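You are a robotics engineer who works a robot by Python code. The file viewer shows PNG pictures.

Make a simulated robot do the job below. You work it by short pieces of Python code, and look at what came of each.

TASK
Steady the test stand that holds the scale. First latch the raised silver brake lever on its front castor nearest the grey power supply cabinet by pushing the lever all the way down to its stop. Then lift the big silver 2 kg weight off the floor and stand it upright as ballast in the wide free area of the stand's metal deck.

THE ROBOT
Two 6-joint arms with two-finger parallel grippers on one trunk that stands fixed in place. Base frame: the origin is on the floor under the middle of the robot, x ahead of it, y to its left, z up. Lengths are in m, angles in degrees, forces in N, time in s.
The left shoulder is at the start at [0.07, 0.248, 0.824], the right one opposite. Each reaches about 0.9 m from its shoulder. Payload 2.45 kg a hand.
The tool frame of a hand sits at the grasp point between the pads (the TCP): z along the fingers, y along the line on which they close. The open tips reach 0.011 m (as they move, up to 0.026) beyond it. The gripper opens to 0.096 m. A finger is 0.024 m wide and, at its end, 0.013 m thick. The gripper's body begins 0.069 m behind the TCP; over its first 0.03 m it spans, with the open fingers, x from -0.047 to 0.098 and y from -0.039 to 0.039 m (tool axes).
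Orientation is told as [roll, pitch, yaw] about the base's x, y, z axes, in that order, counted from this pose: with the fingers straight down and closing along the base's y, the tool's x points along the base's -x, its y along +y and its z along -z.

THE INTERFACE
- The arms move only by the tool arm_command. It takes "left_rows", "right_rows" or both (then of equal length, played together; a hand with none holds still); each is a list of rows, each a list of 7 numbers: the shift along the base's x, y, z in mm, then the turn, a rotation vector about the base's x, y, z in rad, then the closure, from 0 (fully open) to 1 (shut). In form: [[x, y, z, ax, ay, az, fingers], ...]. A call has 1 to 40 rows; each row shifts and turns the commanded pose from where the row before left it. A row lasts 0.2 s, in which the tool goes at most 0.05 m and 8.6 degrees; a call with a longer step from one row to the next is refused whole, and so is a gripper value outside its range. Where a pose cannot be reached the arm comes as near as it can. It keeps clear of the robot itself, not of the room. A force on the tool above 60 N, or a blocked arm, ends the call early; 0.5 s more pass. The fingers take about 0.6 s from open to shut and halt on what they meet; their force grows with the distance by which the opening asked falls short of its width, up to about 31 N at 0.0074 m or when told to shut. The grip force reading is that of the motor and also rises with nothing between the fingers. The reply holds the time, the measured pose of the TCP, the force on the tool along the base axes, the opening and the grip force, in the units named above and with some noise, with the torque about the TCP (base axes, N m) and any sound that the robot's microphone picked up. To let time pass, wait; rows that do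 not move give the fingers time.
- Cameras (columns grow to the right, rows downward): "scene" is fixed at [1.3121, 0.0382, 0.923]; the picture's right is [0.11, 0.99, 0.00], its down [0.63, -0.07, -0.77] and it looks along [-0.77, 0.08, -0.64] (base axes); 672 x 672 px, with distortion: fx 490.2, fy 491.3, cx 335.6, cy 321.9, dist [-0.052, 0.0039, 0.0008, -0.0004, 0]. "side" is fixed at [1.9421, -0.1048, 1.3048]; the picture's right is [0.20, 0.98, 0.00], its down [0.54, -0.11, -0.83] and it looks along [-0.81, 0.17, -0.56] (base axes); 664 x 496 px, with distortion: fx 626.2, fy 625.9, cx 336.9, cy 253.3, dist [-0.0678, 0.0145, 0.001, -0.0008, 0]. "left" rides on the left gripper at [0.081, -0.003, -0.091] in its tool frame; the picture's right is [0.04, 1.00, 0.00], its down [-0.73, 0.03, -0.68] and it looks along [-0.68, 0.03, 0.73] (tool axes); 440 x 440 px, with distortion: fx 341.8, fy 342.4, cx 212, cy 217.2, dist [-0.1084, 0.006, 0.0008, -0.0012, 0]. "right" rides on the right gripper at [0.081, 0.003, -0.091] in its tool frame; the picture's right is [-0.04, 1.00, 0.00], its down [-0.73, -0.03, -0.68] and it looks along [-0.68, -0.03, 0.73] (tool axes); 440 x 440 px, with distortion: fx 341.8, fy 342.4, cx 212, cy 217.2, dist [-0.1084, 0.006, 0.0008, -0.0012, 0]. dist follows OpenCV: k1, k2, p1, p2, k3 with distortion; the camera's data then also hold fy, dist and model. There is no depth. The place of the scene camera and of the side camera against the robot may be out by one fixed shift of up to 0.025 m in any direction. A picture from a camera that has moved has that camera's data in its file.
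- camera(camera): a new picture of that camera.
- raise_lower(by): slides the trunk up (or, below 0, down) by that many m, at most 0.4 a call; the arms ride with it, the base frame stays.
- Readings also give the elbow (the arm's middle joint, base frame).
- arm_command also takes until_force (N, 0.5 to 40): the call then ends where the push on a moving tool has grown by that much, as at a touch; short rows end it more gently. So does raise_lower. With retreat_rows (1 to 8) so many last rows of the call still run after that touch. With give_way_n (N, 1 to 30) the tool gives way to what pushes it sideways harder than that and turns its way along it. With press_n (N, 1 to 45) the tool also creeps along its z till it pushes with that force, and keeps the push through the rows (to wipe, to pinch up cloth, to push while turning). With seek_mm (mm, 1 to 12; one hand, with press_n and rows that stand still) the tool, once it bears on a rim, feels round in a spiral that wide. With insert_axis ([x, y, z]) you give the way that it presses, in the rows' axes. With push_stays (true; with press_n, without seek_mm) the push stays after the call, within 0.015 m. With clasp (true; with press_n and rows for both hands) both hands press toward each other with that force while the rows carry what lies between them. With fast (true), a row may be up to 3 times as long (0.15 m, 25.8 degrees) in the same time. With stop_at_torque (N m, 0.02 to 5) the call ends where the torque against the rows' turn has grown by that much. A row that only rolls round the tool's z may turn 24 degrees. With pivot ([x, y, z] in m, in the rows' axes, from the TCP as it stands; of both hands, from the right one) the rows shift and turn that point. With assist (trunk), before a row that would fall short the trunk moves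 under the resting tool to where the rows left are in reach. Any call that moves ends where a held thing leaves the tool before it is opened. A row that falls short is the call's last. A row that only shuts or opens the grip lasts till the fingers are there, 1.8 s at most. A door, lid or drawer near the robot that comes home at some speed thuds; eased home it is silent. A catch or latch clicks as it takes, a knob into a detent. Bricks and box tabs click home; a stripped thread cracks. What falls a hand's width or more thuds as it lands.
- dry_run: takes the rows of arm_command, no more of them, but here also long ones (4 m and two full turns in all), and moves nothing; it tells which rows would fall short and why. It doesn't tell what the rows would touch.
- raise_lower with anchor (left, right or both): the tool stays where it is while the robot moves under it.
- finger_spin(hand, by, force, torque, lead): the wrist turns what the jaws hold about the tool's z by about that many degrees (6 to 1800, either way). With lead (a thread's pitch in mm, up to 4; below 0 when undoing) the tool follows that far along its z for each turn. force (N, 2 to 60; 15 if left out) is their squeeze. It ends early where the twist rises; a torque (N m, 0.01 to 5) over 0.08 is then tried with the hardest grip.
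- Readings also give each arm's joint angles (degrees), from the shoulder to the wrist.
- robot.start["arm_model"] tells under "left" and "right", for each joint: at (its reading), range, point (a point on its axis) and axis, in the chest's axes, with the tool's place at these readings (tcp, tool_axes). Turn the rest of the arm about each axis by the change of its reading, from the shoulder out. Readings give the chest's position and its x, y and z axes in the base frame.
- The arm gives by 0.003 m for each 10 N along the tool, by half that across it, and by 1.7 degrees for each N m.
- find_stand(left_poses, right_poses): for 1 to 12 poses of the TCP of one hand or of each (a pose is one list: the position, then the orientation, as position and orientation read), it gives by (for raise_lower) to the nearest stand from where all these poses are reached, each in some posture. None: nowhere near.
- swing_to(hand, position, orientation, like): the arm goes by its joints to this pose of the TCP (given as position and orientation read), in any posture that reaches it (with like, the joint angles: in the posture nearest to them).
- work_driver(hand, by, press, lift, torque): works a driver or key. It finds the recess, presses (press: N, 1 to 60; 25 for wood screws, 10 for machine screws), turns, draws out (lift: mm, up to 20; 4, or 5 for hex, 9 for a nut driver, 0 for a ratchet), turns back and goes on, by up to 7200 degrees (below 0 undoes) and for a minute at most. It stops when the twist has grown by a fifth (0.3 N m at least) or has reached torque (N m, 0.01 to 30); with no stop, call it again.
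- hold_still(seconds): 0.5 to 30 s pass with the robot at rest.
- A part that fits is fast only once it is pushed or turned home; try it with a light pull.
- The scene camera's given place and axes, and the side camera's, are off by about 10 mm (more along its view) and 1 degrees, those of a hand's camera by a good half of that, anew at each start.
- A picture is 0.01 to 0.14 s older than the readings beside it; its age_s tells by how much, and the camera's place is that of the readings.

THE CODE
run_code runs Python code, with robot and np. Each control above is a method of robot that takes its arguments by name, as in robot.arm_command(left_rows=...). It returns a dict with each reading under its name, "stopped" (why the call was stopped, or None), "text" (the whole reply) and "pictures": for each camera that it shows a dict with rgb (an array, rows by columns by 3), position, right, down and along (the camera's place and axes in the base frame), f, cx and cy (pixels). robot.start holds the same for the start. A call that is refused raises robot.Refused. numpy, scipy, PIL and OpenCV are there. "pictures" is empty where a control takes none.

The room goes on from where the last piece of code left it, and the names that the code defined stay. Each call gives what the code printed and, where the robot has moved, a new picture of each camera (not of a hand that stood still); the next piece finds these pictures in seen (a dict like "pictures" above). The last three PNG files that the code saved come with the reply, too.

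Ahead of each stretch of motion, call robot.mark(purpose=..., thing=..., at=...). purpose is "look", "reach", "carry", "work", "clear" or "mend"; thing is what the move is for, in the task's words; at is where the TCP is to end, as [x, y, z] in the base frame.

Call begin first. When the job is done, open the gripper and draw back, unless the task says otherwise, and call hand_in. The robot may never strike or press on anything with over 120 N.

Request:
begin()

```text
The code runs in /workdir/runs/start0.
clock: 0.0
left_position: [0.2535, 0.3909, 0.4519]
left_orientation: [0.0, 0.1, 0.1]
left_ft_force: [-0.2, -0.1, 0.7]
left_wrist_torque: [-0.04, -0.01, -0.02]
left_finger_gap: 0.0959
left_grip_force: 0.1
left_joint angles: [131.4, 78.6, 0.0, 143.3, 50.9, 56.4, -109.2]
left_elbow: [0.145, 0.6162, 0.849]
right_position: [0.6781, -0.2472, 0.6709]
right_orientation: [-0.1, 0.1, -0.1]
right_ft_force: [0.3, 0.7, -0.2]
right_wrist_torque: [0.0, -0.02, 0.01]
right_finger_gap: 0.0958
right_grip_force: 0.0
right_joint angles: [125.3, 0.0, 0.0, 66.7, 0.0, -58.4, 0.0]
right_elbow: [0.3947, -0.2489, 1.0149]
trunk travel left (down, up): [-0.308, 0.532]
chest position: [0.0031, 0.0008, 0.8236]
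chest axes: [[1.0, 0.0, -0.0033], [0.0, 1.0, -0.0013], [0.0033, 0.0013, 1.0]]
at 0 s; pictures: scene, right, left, side
```

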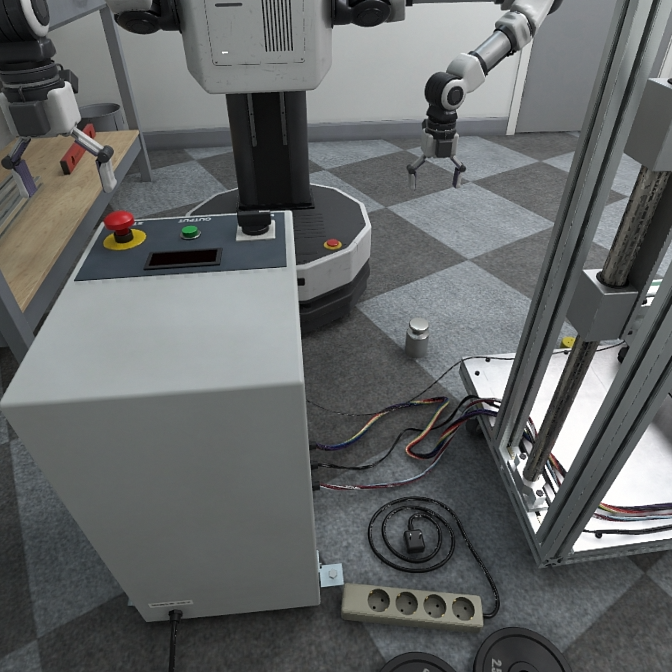

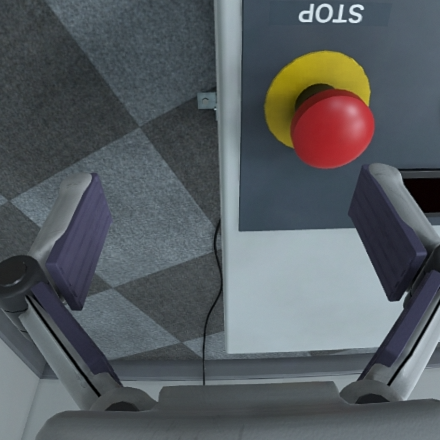

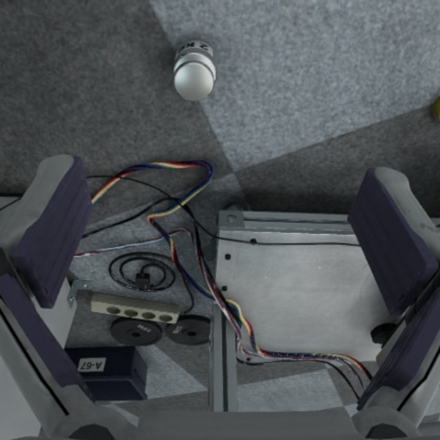

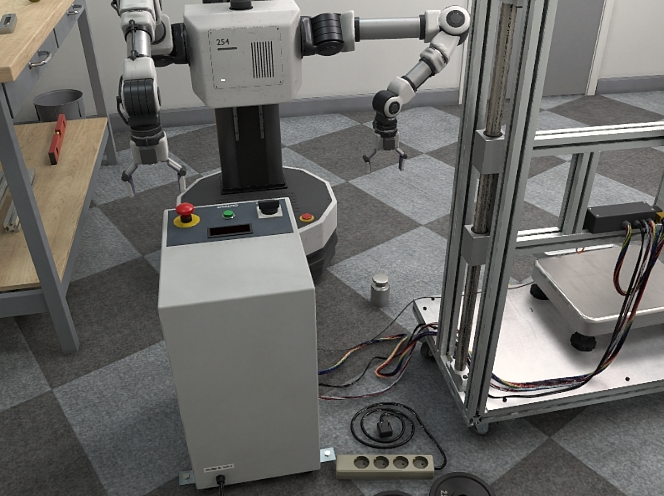

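```python
import numpy as np, cv2
from PIL import Image
S=robot.start
print(S.keys())
for k,p in S['pictures'].items():
    print(k,{a:(b if a!='rgb' else b.shape) for a,b in p.items()})
print(S['arm_model'])
def crop(p,x0,y0,x1,y1,s,name,gamma=1.0):
    im=p['rgb'][y0:y1,x0:x1]
    im=(255*(im/255.)**gamma).astype(np.uint8)
    im=cv2.resize(im,None,fx=s,fy=s,interpolation=cv2.INTER_CUBIC)
    Image.fromarray(im).save(name)
P=S['pictures']
crop(P['left'],140,0,440,300,3,'a.png',0.7)
crop(P['scene'],380,280,672,580,3,'b.png',0.8)
crop(P['side'],350,200,664,470,3,'c.png',0.8)
```

```text
dict_keys(['stopped', 'text', 'clock', 'left_position', 'left_orientation', 'left_ft_force', 'left_wrist_torque', 'left_finger_gap', 'left_grip_force', 'left_joint angles', 'left_elbow', 'right_position', 'right_orientation', 'right_ft_force', 'right_wrist_torque', 'right_finger_gap', 'right_grip_force', 'right_joint angles', 'right_elbow', 'trunk travel left (down, up)', 'chest position', 'chest axes', 'pictures', 'arm_model'])
scene {'position': array([1.3121, 0.0382, 0.923 ]), 'right': array([0.1057, 0.9944, 0.    ]), 'down': array([ 0.6319, -0.0671, -0.7722]), 'along': array([-0.7678,  0.0816, -0.6354]), 'f': 490.2, 'cx': 335.6, 'cy': 321.9, 'fy': 491.3, 'dist': array([-0.052 ,  0.0039,  0.0008, -0.0004,  0.    ]), 'model': 'radial', 'age_s': 0.102, 'rgb': (672, 672, 3)}
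right {'position': array([ 0.5984, -0.2452,  0.7604]), 'right': array([ 0.0395,  0.9992, -0.001 ]), 'down': array([ 0.7352, -0.0284,  0.6773]), 'along': array([ 0.6768, -0.0275, -0.7357]), 'f': 341.8, 'cx': 212.0, 'cy': 217.2, 'fy': 342.4, 'dist': array([-0.1084,  0.006 ,  0.0008, -0.0012,  0.    ]), 'model': 'radial', 'age_s': 0.09, 'rgb': (440, 440, 3)}
left {'position': array([0.1728, 0.3871, 0.5431]), 'right': array([-0.0403,  0.9992, -0.0016]), 'down': array([0.7351, 0.0307, 0.6774]), 'along': array([ 0.6769,  0.026 , -0.7357]), 'f': 341.8, 'cx': 212.0, 'cy': 217.2, 'fy': 342.4, 'dist': array([-0.1084,  0.006 ,  0.0008, -0.0012,  0.    ]), 'model': 'radial', 'age_s': 0.103, 'rgb': (440, 440, 3)}
side {'position': array([ 1.9421, -0.1048,  1.3048]), 'right': array([0.2025, 0.9793, 0.    ]), 'down': array([ 0.544 , -0.1125, -0.8315]), 'along': array([-0.8143,  0.1684, -0.5555]), 'f': 626.2, 'cx': 336.9, 'cy': 253.3, 'fy': 625.9, 'dist': array([-0.0678,  0.0145,  0.001 , -0.0008,  0.    ]), 'model': 'radial', 'age_s': 0.088, 'rgb': (496, 664, 3)}
{'left': {'at': [131.35, 78.57, 0.0, 143.3, 50.92, 56.36, -109.25], 'range': [[-66.0, 170.0], [-23.0, 147.0], [0.0, 0.0], [2.0, 144.0], [-164.0, 164.0], [-115.0, 115.0], [-172.0, 172.0]], 'point': [[0.0672, 0.1748, 0.0007], [0.0672, 0.2471, 0.0008], [0.084, 0.3576, 0.0158], [0.1436, 0.6154, 0.0275], [0.1904, 0.5554, -0.0438], [0.2491, 0.3893, -0.161], [0.2494, 0.3893, -0.216]], 'axis': [[0.0, -1.0, -0.0013], [-0.6632, -0.001, 0.7484], [0.0, 0.0, 0.0], [-0.7336, 0.1991, -0.6498], [-0.2774, 0.7851, 0.5537], [0.9441, 0.3297, 0.0055], [-0.0052, -0.0016, 1.0]], 'slides': [False, False, False, False, False, False, False], 'tcp': [0.2502, 0.3896, -0.3676], 'tool_axes': [[-1.0, 0.0, -0.0052], [-0.0001, 1.0, 0.0016], [0.0052, 0.0016, -1.0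]]}, 'right': {'at': [125.26, 0.04, 0.0, 66.72, 0.0, -58.41, -0.03], 'range': [[-66.0, 170.0], [-23.0, 147.0], [0.0, 0.0], [2.0, 144.0], [-164.0, 164.0], [-115.0, 115.0], [-172.0, 172.0]], 'point': [[0.0672, -0.177, 0.0002], [0.0672, -0.2493, 0.0001], [0.1591, -0.2495, 0.0655], [0.3913, -0.2498, 0.1929], [0.4926, -0.2498, 0.1677], [0.6734, -0.2497, 0.0578], [0.6738, -0.2496, 0.0028]], 'axis': [[0.0, -1.0, -0.0013], [0.58, 0.0011, -0.8146], [0.0, 0.0, 0.0], [0.0005, 1.0, 0.0017], [0.8548, 0.0005, -0.519], [-0.0005, -1.0, -0.0017], [0.0057, 0.0017, -1.0]], 'slides': [False, False, False, False, False, False, False], 'tcp': [0.6746, -0.2494, -0.1488], 'tool_axes': [[-1.0, 0.0001, -0.0057], [0.0, 1.0, 0.0017], [0.0057, 0.0017, -1.0]]}}
at 0 s; pictures: a.png, b.png, c.png
```

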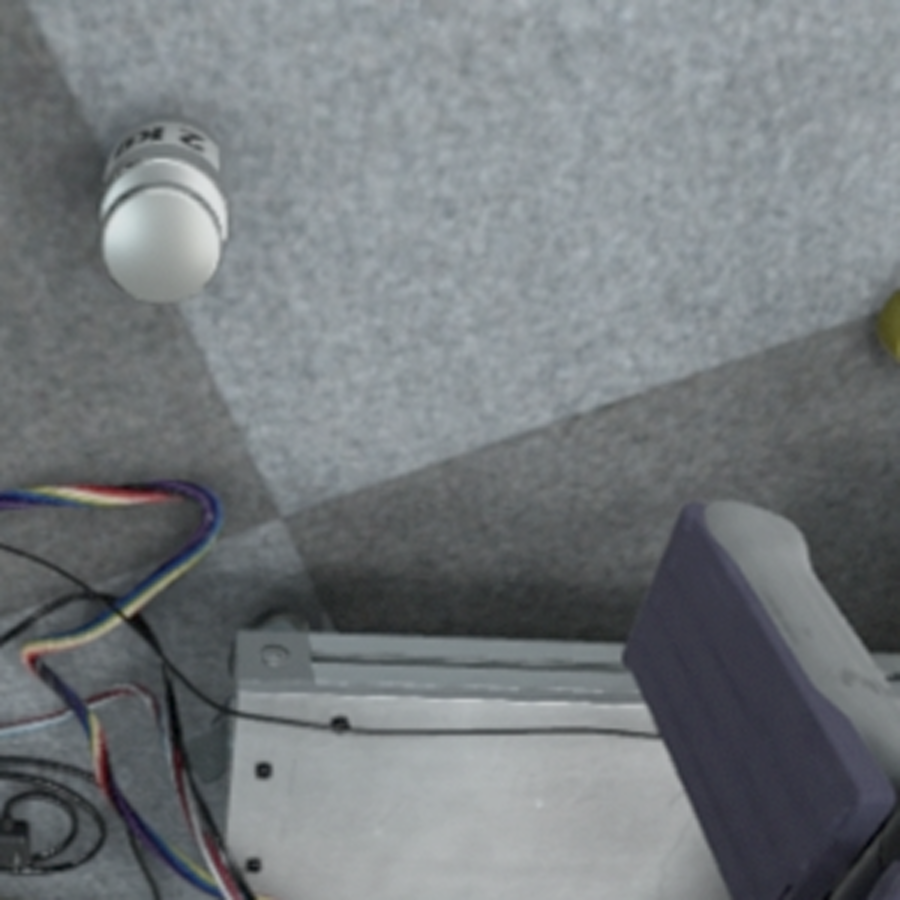

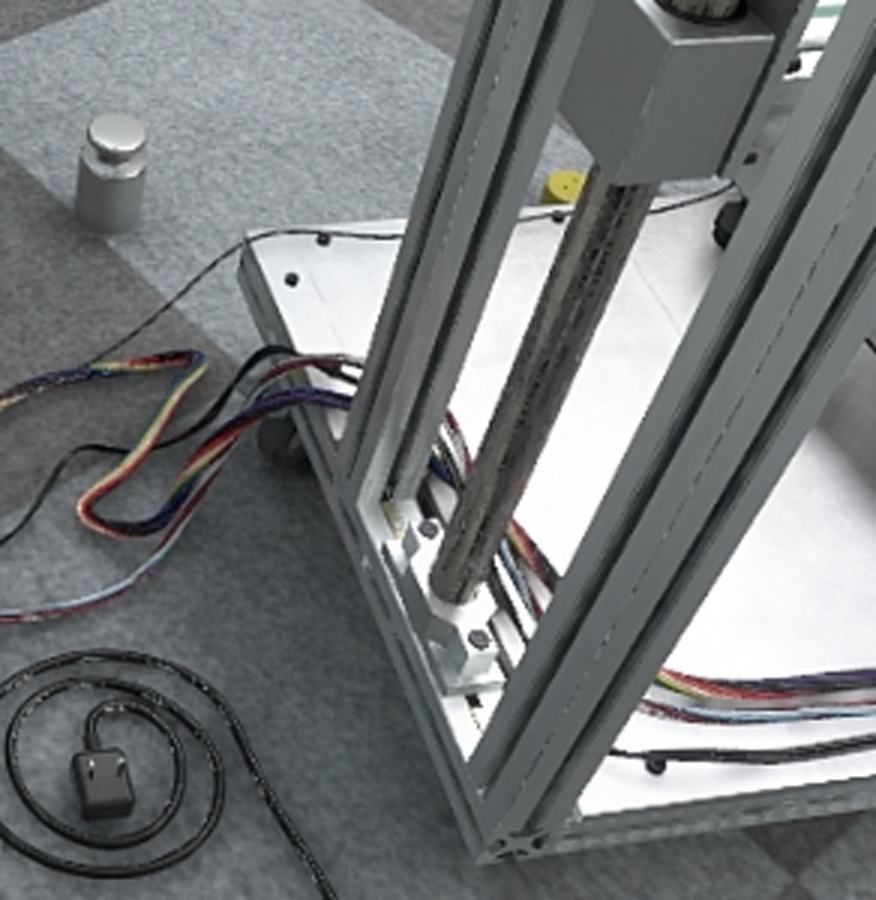

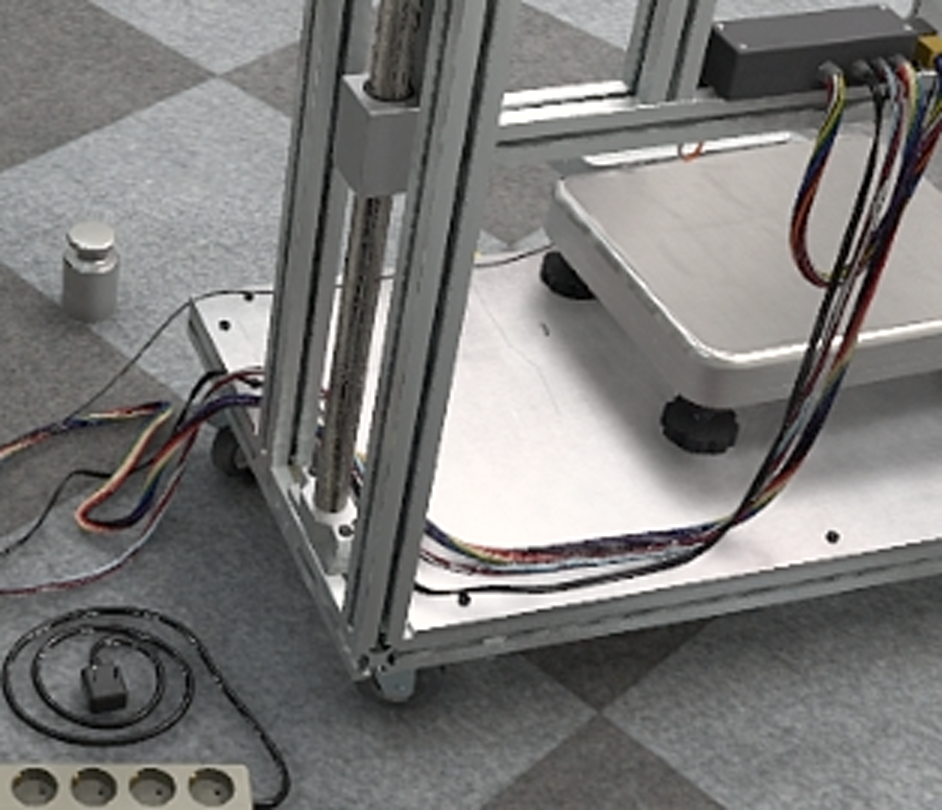

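```python
def Kof(p): return np.array([[p['f'],0,p['cx']],[0,p.get('fy',p['f']),p['cy']],[0,0,1]])
def ray(p,u,v):
    n=cv2.undistortPoints(np.array([[[u,v]]],float),Kof(p),np.array(p['dist'],float))[0,0]
    d=n[0]*np.array(p['right'])+n[1]*np.array(p['down'])+np.array(p['along'])
    return np.array(p['position'],float),d/np.linalg.norm(d)
def atz(p,u,v,z):
    o,d=ray(p,u,v); return o+d*(z-o[2])/d[2]
def proj(p,X):
    X=np.atleast_2d(np.array(X,float))-p['position']
    R=np.array([p['right'],p['down'],p['along']])
    c=X@R.T
    uv,_=cv2.projectPoints(c,np.zeros(3),np.zeros(3),Kof(p),np.array(p['dist'],float))
    return uv[:,0]
def tri(*obs):
    A=np.zeros((3,3));b=np.zeros(3);rs=[]
    for p,u,v in obs:
        o,d=ray(p,u,v);M=np.eye(3)-np.outer(d,d);A+=M;b+=M@o;rs.append((o,M))
    X=np.linalg.solve(A,b)
    return X.round(4),[round(float(np.linalg.norm(M@(X-o))),4) for o,M in rs]
np.set_printoptions(precision=4,suppress=True)
L,Sc,Si=P['left'],P['scene'],P['side']
print('weight top',tri((L,140+161/3,243/3),(Sc,380+117/3,280+131/3),(Si,350+91/3,200+234/3)))
print('screw1',tri((L,140+340/3,723/3),(Sc,380+323/3,280+239/3),(Si,350+248/3,200+296/3)))
print('screw2',tri((L,140+264/3,770/3),(Sc,380+292/3,280+279/3),(Si,350+224/3,200+325/3)))
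print('corner',tri((L,140+237/3,690/3),(Sc,380+246/3,280+232/3),(Si,350+190/3,200+297/3)))
crop(P['left'],190,170,280,260,10,'a.png',0.6)
crop(P['scene'],440,340,530,450,9,'b.png',0.6)
crop(P['side'],395,280,475,380,9,'c.png',0.6)
```

```text
weight top (array([0.3416, 0.3683, 0.095 ]), [0.0008, 0.0044, 0.0036])
screw1 (array([0.5661, 0.4656, 0.1666]), [0.0032, 0.0064, 0.0034])
screw2 (array([0.6051, 0.428 , 0.1672]), [0.003, 0.0061, 0.0033])
corner (array([0.5492, 0.4111, 0.1618]), [0.0017, 0.0054, 0.0038])
at 0 s; pictures: a.png, b.png, c.png
```

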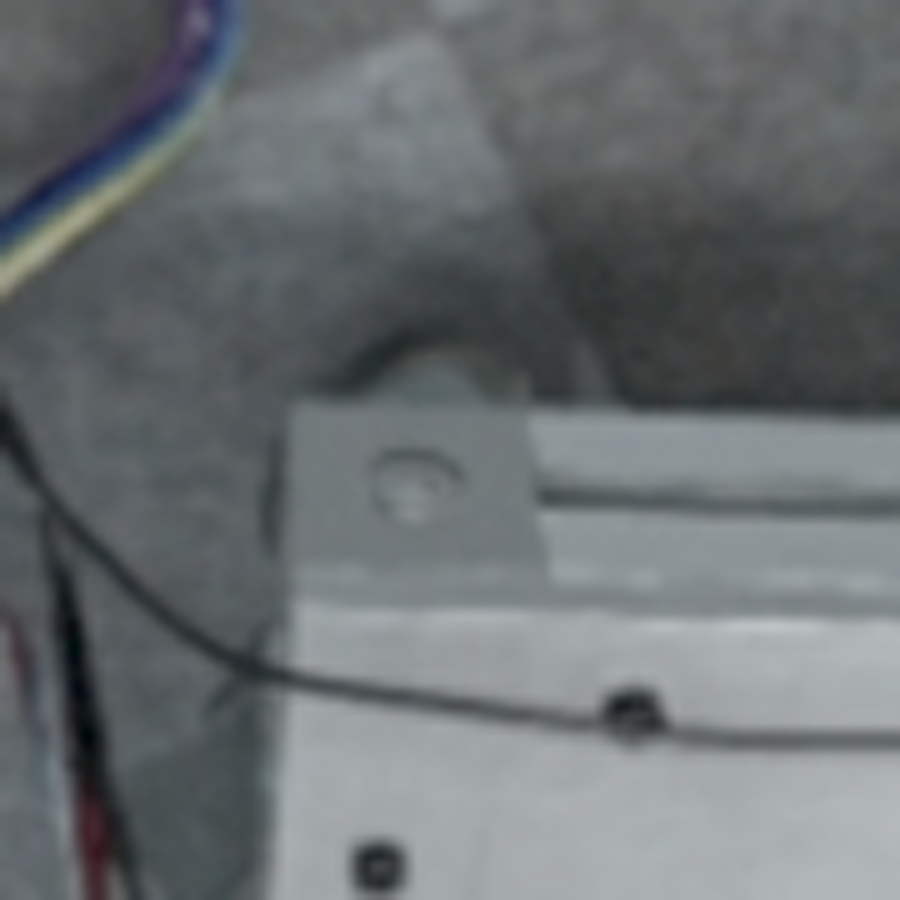

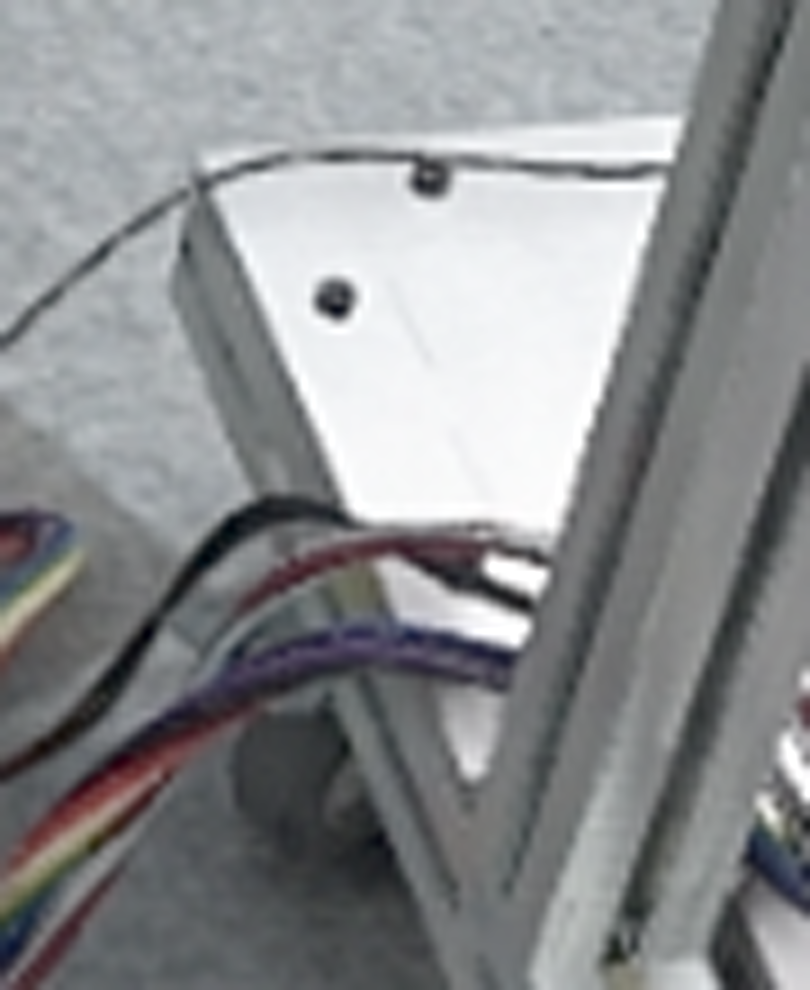

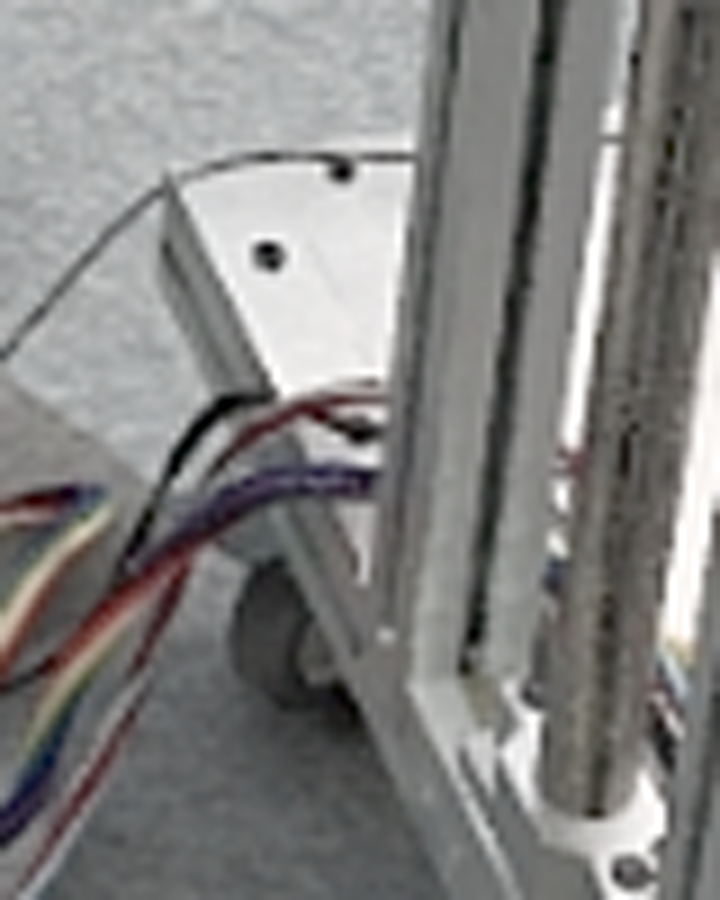

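```python
def avg(cam,n=6):
    ps=[robot.camera(camera=cam)['pictures'][cam] for _ in range(n)]
    p=dict(ps[-1]); p['rgb']=np.mean([q['rgb'].astype(float) for q in ps],0)
    return p
def crop(p,x0,y0,x1,y1,s,name,gamma=1.0,lo=None,hi=None):
    im=p['rgb'][y0:y1,x0:x1].astype(np.float32)
    im=cv2.resize(im,None,fx=s,fy=s,interpolation=cv2.INTER_LANCZOS4)
    if lo is not None: im=(im-lo)/(hi-lo)*255
    im=(255*(np.clip(im,0,255)/255.)**gamma).astype(np.uint8)
    Image.fromarray(im).save(name)
L0=avg('left');Sc0=avg('scene');Si0=avg('side')
crop(L0,160,180,260,300,8,'a.png',1,10,140)
crop(Sc0,440,375,510,450,12,'b.png',1,10,170)
crop(Si0,400,310,450,370,15,'c.png',1,10,170)
for z in (0,0.04,0.08,0.1):
    print(z,atz(L,208,250,z),atz(Sc,461,410,z),atz(Si,420,339,z))
```

```text
0 [0.7783 0.4011 0.    ] [0.5651 0.4258 0.    ] [0.5533 0.4472 0.    ]
0.04 [0.7337 0.4    0.04  ] [0.5975 0.409  0.04  ] [0.5959 0.4303 0.04  ]
0.08 [0.6891 0.399  0.08  ] [0.6299 0.3922 0.08  ] [0.6384 0.4133 0.08  ]
0.1 [0.6668 0.3985 0.1   ] [0.6461 0.3838 0.1   ] [0.6597 0.4049 0.1   ]
at 0 s; pictures: a.png, b.png, c.png
```

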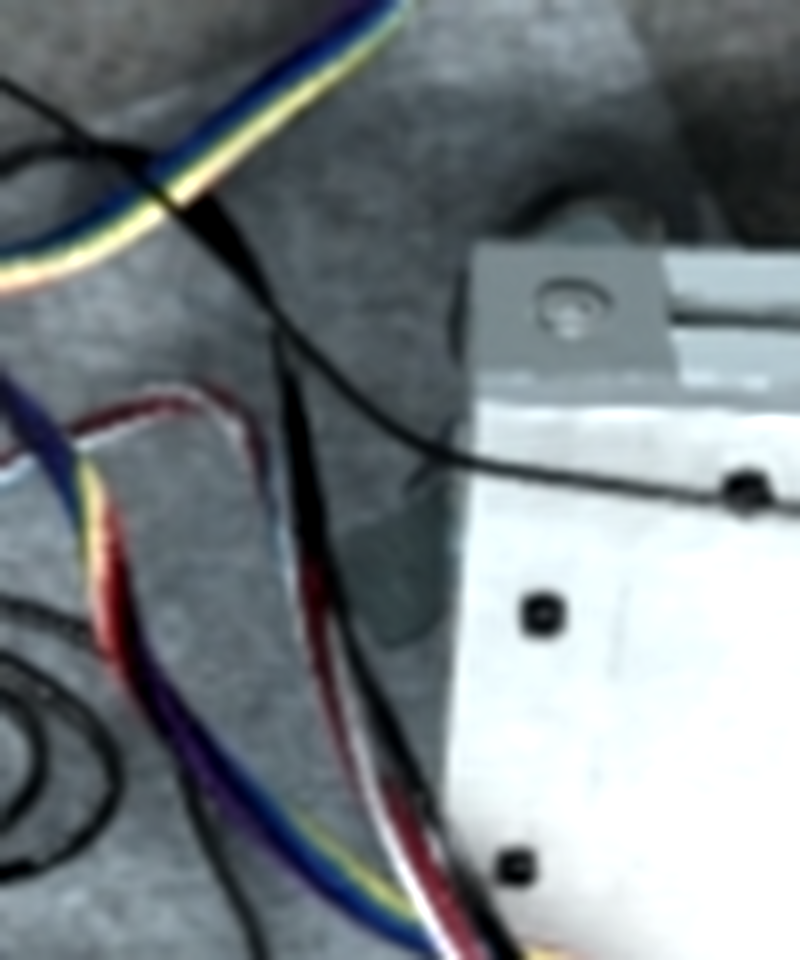

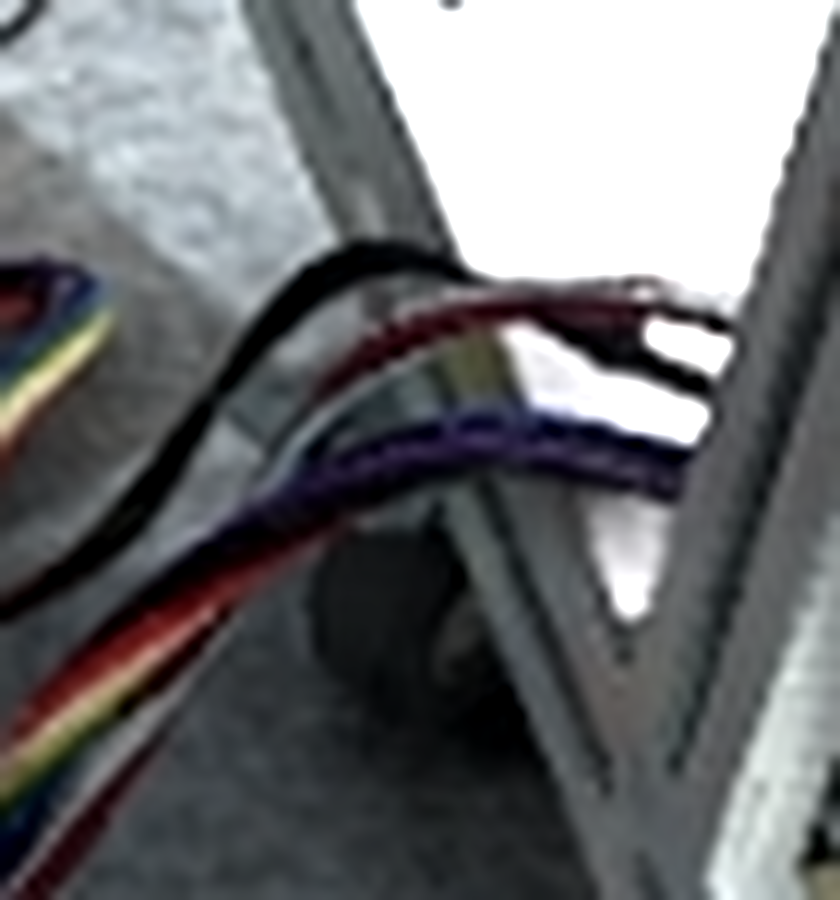

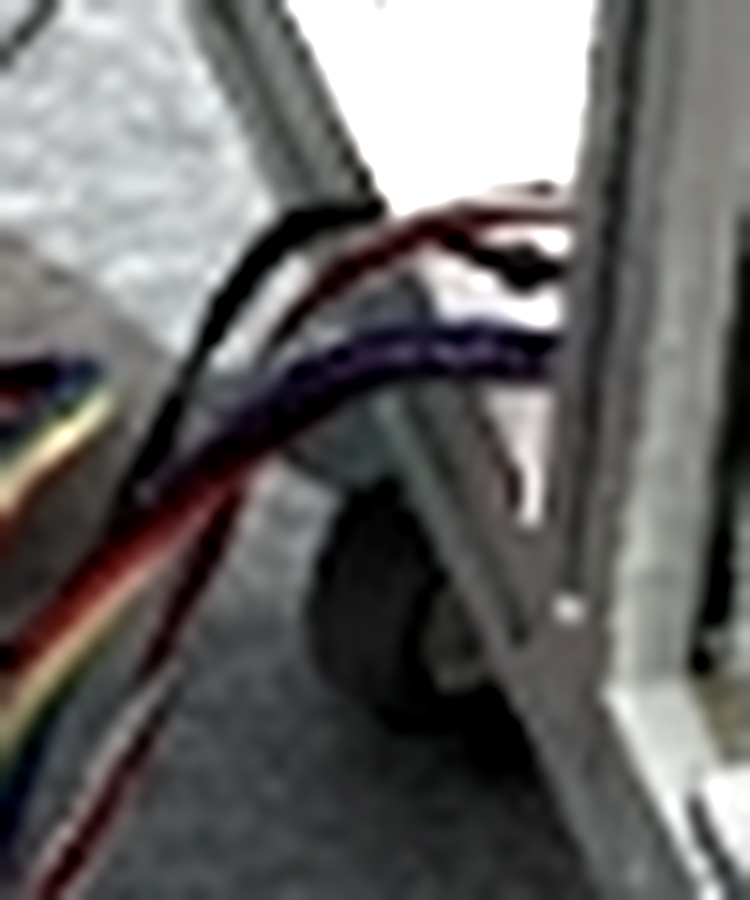

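```python
crop(L0,60,140,300,380,4,'a.png',0.9,5,180)
crop(Sc0,305,330,545,570,4,'b.png',0.8)
crop(Si0,310,270,502,462,5,'c.png',0.8)
```

```text
at 0 s; pictures: a.png, b.png, c.png
```

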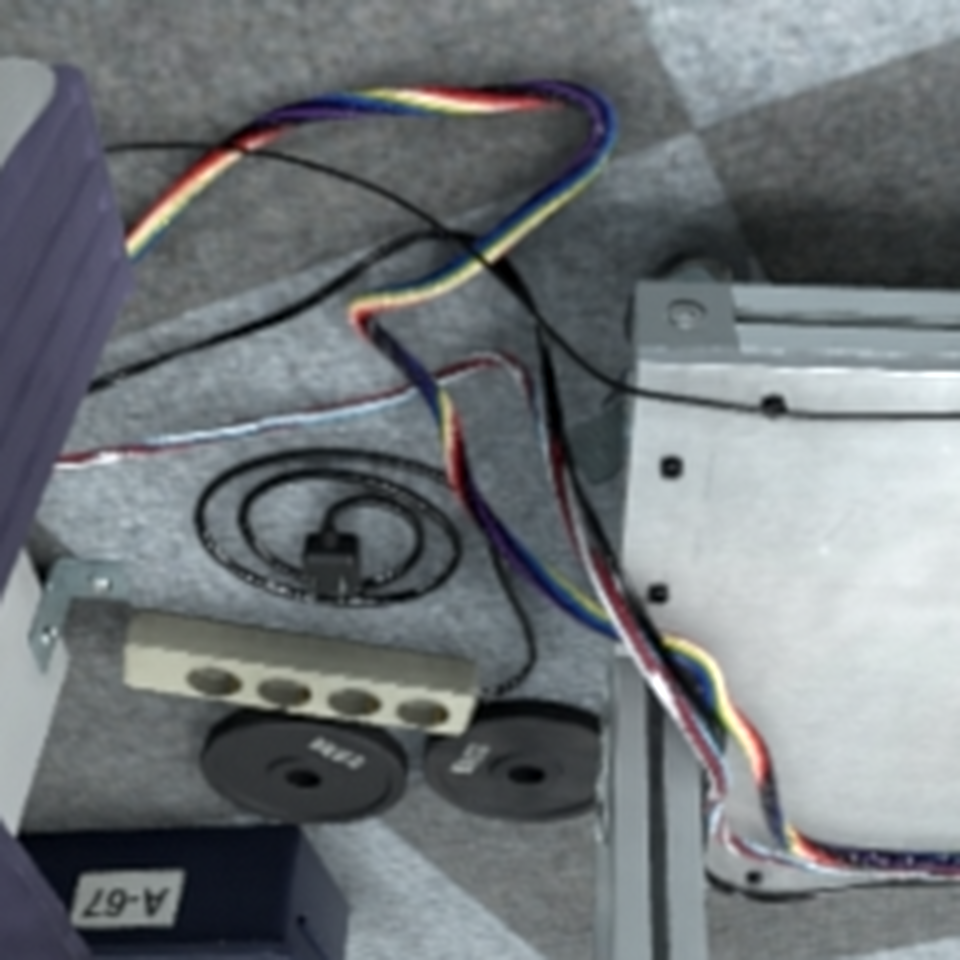

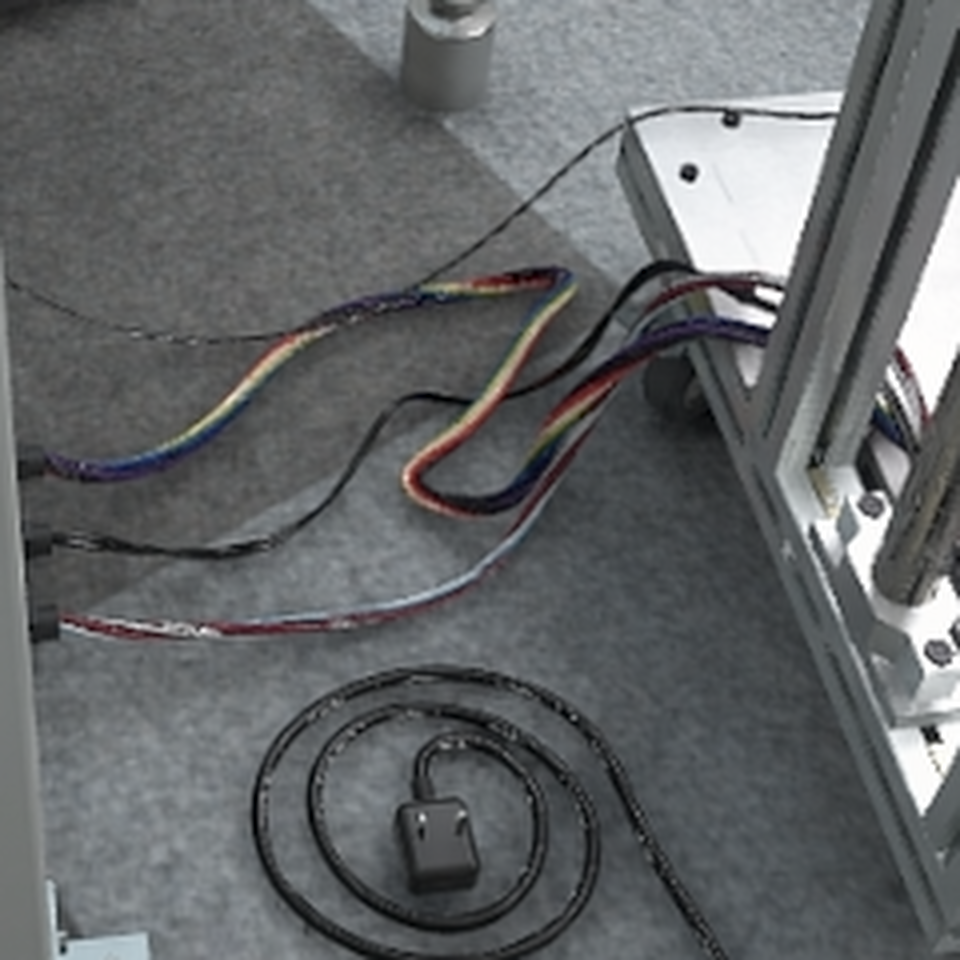

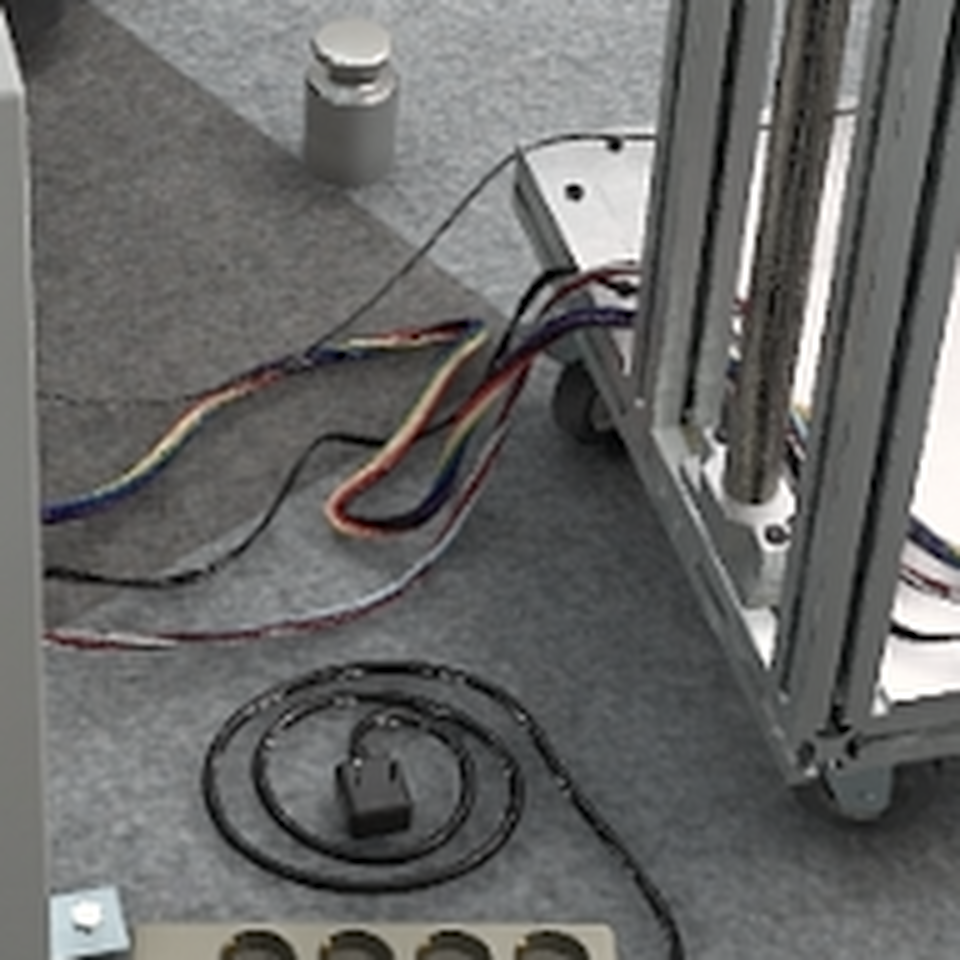

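```python
from scipy.optimize import least_squares
from scipy.spatial.transform import Rotation as Rot
fa=lambda x,y:(60+(x+.5)/4-.5,140+(y+.5)/4-.5)
fb=lambda x,y:(305+(x+.5)/4-.5,330+(y+.5)/4-.5)
fc=lambda x,y:(310+(x+.5)/5-.5,270+(y+.5)/5-.5)
g=lambda x0,y0,s:(lambda x,y:(x0+(x+.5)/s-.5,y0+(y+.5)/s-.5))
feat={
 'wtop':({'L':g(140,0,3)(161,243),'Sc':g(380,280,3)(117,131),'Si':fc(351,39)},None),
 's1':({'L':fa(773,405),'Sc':fb(731,119),'Si':fc(614,145)},None),
 's2':({'L':fa(671,467),'Sc':fb(688,172),'Si':fc(574,191)},None),
 'corner':({'L':fa(637,360),'Sc':fb(629,109),'Si':fc(517,146)},None),
 'plug':({'L':fa(333,570),'Sc':fb(438,836),'Si':fc(373,791)},(0.025,0.01)),
 'bend1':({'L':fa(358,312),'Sc':fb(410,482),'Si':fc(333,512)},(0.008,0.008)),
 'bolt':({'L':fa(101,583),'Sc':(332,573.5),'Si':fc(87,914)},(0.008,0.005)),
}
def adj(p,v):
    q=dict(p);R=Rot.from_rotvec(v[3:]).as_matrix()
    q['position']=np.array(p['position'])+v[:3]
    for k in('right','down','along'): q[k]=R@np.array(p[k])
    return q
C0={'L':L0,'Sc':Sc0,'Si':Si0}
names=list(feat)
X0=np.array([tri(*[(C0[c],*uv) for c,uv in feat[n][0].items()])[0] for n in names])
def res(v):
    C={c:adj(C0[c],v[6*i:6*i+6]) for i,c in enumerate(C0)}
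    X=v[18:].reshape(-1,3);r=[]
    for n,x in zip(names,X):
        for c,uv in feat[n][0].items(): r+=list((proj(C[c],x)[0]-uv)/0.6)
        if feat[n][1]: r.append((x[2]-feat[n][1][0])/feat[n][1][1])
    r+=list(v[0:3]/0.004)+list(v[3:6]/0.007)
    for i in(6,12): r+=list(v[i:i+3]/0.015)+list(v[i+3:i+6]/0.012)
    return np.array(r)
s=least_squares(res,np.r_[np.zeros(18),X0.ravel()])
print(s.cost,s.x[:18].reshape(3,6));print(dict(zip(names,s.x[18:].reshape(-1,3))))
C={c:adj(C0[c],s.x[6*i:6*i+6]) for i,c in enumerate(C0)}
# cables: L polyline vs scene polyline
def dens(pl,n=20):
    pl=np.array(pl,float);return np.vstack([np.linspace(pl[i],pl[i+1],n,endpoint=False) for i in range(len(pl)-1)])
def curve(pa,ca,pb,cb,pc=None,cc=None):
    B=dens(cb); Cc=dens(cc) if cc else None
    for uv in ca:
        o,d=ray(pa,*uv);ts=np.linspace(0.2,1.6,1400);X=o+ts[:,None]*d
        X=X[(X[:,2]>-0.01)&(X[:,2]<0.25)]
        e=np.min(np.linalg.norm(proj(pb,X)[:,None]-B[None],axis=2),1)**2
        if cc: e+=np.min(np.linalg.norm(proj(pc,X)[:,None]-Cc[None],axis=2),1)**2
        i=e.argmin();print('  ',X[i],round(e[i]**.5,1))
print('thin');curve(C['L'],[fa(*a) for a in[(700,403),(632,392),(580,358),(540,315),(480,252),(400,198),(300,160)]],C['Sc'],[fb(*a) for a in[(830,116),(730,110),(670,108),(630,120),(590,148),(520,210),(420,285),(350,318),(250,340),(150,333)]],C['Si'],[fc(*a) for a in[(650,137),(570,137),(520,152),(480,185),(400,275),(330,338),(250,385),(180,402)]])
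print('black');curve(C['Sc'],[fb(*a) for a in[(740,292),(700,276),(668,266),(635,285),(600,330),(560,375),(500,397),(420,396)]],C['L'],[fa(*a) for a in[(710,720),(660,645),(620,580),(580,500),(555,420),(540,320),(510,270),(470,238),(430,234),(330,290)]],C['Si'],[fc(*a) for a in[(630,292),(590,275),(555,272),(530,295),(500,355),(460,415),(400,440),(330,437)]])
print('red');curve(C['Sc'],[fb(*a) for a in[(760,283),(700,285),(660,305),(630,345),(600,410),(560,475),(500,550),(420,603)]],C['L'],[fa(*a) for a in[(720,780),(670,700),(620,620),(580,540),(555,470),(535,400),(510,362),(480,360),(400,395),(250,430)]],C['Si'],[fc(*a) for a in[(635,270),(595,275),(555,300),(530,355),(500,440),(450,530),(400,590),(330,620)]])
print('post foot',tri((C['Sc'],*fb(779,470)),(C['Si'],*fc(655,430))))
for n,uv in dict(a=(614,655),b=(660,660)).items(): print(n,atz(C['L'],*fa(*uv),0.163))
print('far corner',tri((C['Sc'],380+478/3,280+862/3),(C['Si'],*fc(790,785))))
print('lever tip near corner',tri((C['L'],*g(160,180,8)(335,540)),(C['Sc'],*g(440,375,12)(222,405))))
print('lever far corner',tri((C['L'],*g(160,180,8)(395,645)),(C['Si'],*g(400,310,15)(285,460))))
```

```text
3.6882406800378913 [[-0.0002 -0.0001 -0.0011 -0.0001  0.0014 -0.0001]
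 [ 0.0078  0.0049  0.0041 -0.      0.007   0.0006]
 [-0.0054 -0.0041  0.0038  0.0029 -0.0006  0.0008]]
{'wtop': array([0.3374, 0.3688, 0.1022]), 's1': array([0.5612, 0.4665, 0.1706]), 's2': array([0.5992, 0.4287, 0.171 ]), 'corner': array([0.5433, 0.4123, 0.166 ]), 'plug': array([0.8792, 0.2399, 0.0213]), 'bend1': array([0.6674, 0.2731, 0.0102]), 'bolt': array([0.9208, 0.0784, 0.0089])}
thin
   [0.5557 0.4369 0.1759] 0.3
   [0.5561 0.4106 0.1707] 0.4
   [0.5566 0.39   0.1521] 0.3
   [0.5547 0.3731 0.1297] 0.4
   [0.5539 0.3458 0.0919] 0.7
   [0.556  0.3067 0.0533] 0.4
   [0.5584 0.2559 0.0236] 0.6
black
   [0.6934 0.4223 0.1793] 0.2
   [0.6732 0.4098 0.1705] 0.8
   [0.6563 0.4    0.1608] 0.4
   [0.6471 0.389  0.1373] 0.4
   [0.6411 0.3781 0.0952] 0.2
   [0.6292 0.3662 0.044 ] 0.7
   [0.6167 0.3382 0.0126] 0.6
   [0.6197 0.2886 0.0241] 0.6
red
   [0.7045 0.4248 0.198 ] 0.5
   [0.6827 0.4058 0.1746] 0.3
   [0.6729 0.3922 0.1501] 0.4
   [0.671  0.3822 0.1173] 0.7
   [0.6767 0.3713 0.0714] 0.2
   [0.6845 0.3533 0.0268] 0.9
   [0.7164 0.3132 0.0086] 0.4
   [0.7427 0.2629 0.0064] 0.6
post foot (array([0.7854, 0.4141, 0.1569]), [0.0004, 0.0004])
a [0.7506 0.4119 0.163 ]
b [0.7541 0.4349 0.163 ]
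far corner (array([0.9979, 0.4137, 0.1168]), [0.0001, 0.0001])
lever tip near corner (array([0.6439, 0.3841, 0.1106]), [0.0015, 0.0015])
lever far corner (array([0.6719, 0.3966, 0.1172]), [0.0042, 0.0042])
at 0 s; pictures: none, as the robot has not moved
```

```python
crop(Si0,424,0,664,440,2.4,'a.png',0.9)
crop(L0,200,190,440,430,4,'b.png',0.9)
crop(Sc0,0,100,400,440,2.4,'c.png',0.9)
print('cab near-left',tri((C['Sc'],291,210),(C['Si'],288,197)))
print('cab near-right',tri((C['Sc'],103,219),(C['Si'],164,210)))
print('cab far-left',tri((C['Sc'],303,382),(C['Si'],314,287)))
print('cab far-right',tri((C['Sc'],1,405),(C['Si'],158,307)))
print('estop',tri((C['Sc'],119,217),(C['Si'],184,207),(P['right'],333,128)))
print('scale corner near',[atz(C['Si'],350+555/3,200+183/3,z) for z in(0.22,0.24,0.26)])
print('scale foot near',atz(C['Si'],350+570/3,200+285/3,0.166),atz(C['L'],385,332,0.166),'far',atz(C['Si'],350+700/3,200+435/3,0.166))
print('scale corner far',[atz(C['Si'],350+715/3,200+358/3,z) for z in(0.22,0.24,0.26)])
print('block',tri((C['Sc'],380+672/3,280+42/3),(C['Si'],350+367/3,200+112/3)))
print('base',tri((C['Sc'],333,243),(C['Si'],307,216)),tri((C['Sc'],371,226),(C['Si'],337,203)))
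print('yellow',atz(C['Sc'],569,342,0.03),atz(C['L'],439,108,0.03))
```

```text
cab near-left (array([0.592 , 0.0479, 0.572 ]), [0.0009, 0.0009])
cab near-right (array([ 0.5926, -0.2488,  0.5723]), [0.0014, 0.0014])
cab far-left (array([0.994 , 0.0447, 0.5926]), [0.002, 0.002])
cab far-right (array([ 0.9747, -0.2497,  0.5731]), [0.0027, 0.0027])
estop (array([ 0.6753, -0.1936,  0.6174]), [0.002, 0.0029, 0.0017])
scale corner near [array([0.5044, 0.8167, 0.22  ]), array([0.5307, 0.7997, 0.24  ]), array([0.557 , 0.7827, 0.26  ])]
scale foot near [0.6043 0.794  0.166 ] [0.8577 0.812  0.166 ] far [0.8353 0.8077 0.166 ]
scale corner far [array([0.7954, 0.8323, 0.22  ]), array([0.8164, 0.815 , 0.24  ]), array([0.8374, 0.7977, 0.26  ])]
block (array([0.9017, 0.3989, 0.6027]), [0.0016, 0.0016])
base (array([0.1735, 0.1569, 0.2654]), [0.0009, 0.0009]) (array([0.2813, 0.2365, 0.3666]), [0.0015, 0.0015])
yellow [0.3776 0.7986 0.03  ] [0.3812 0.7715 0.03  ]
at 0 s; pictures: a.png, b.png, c.png
```

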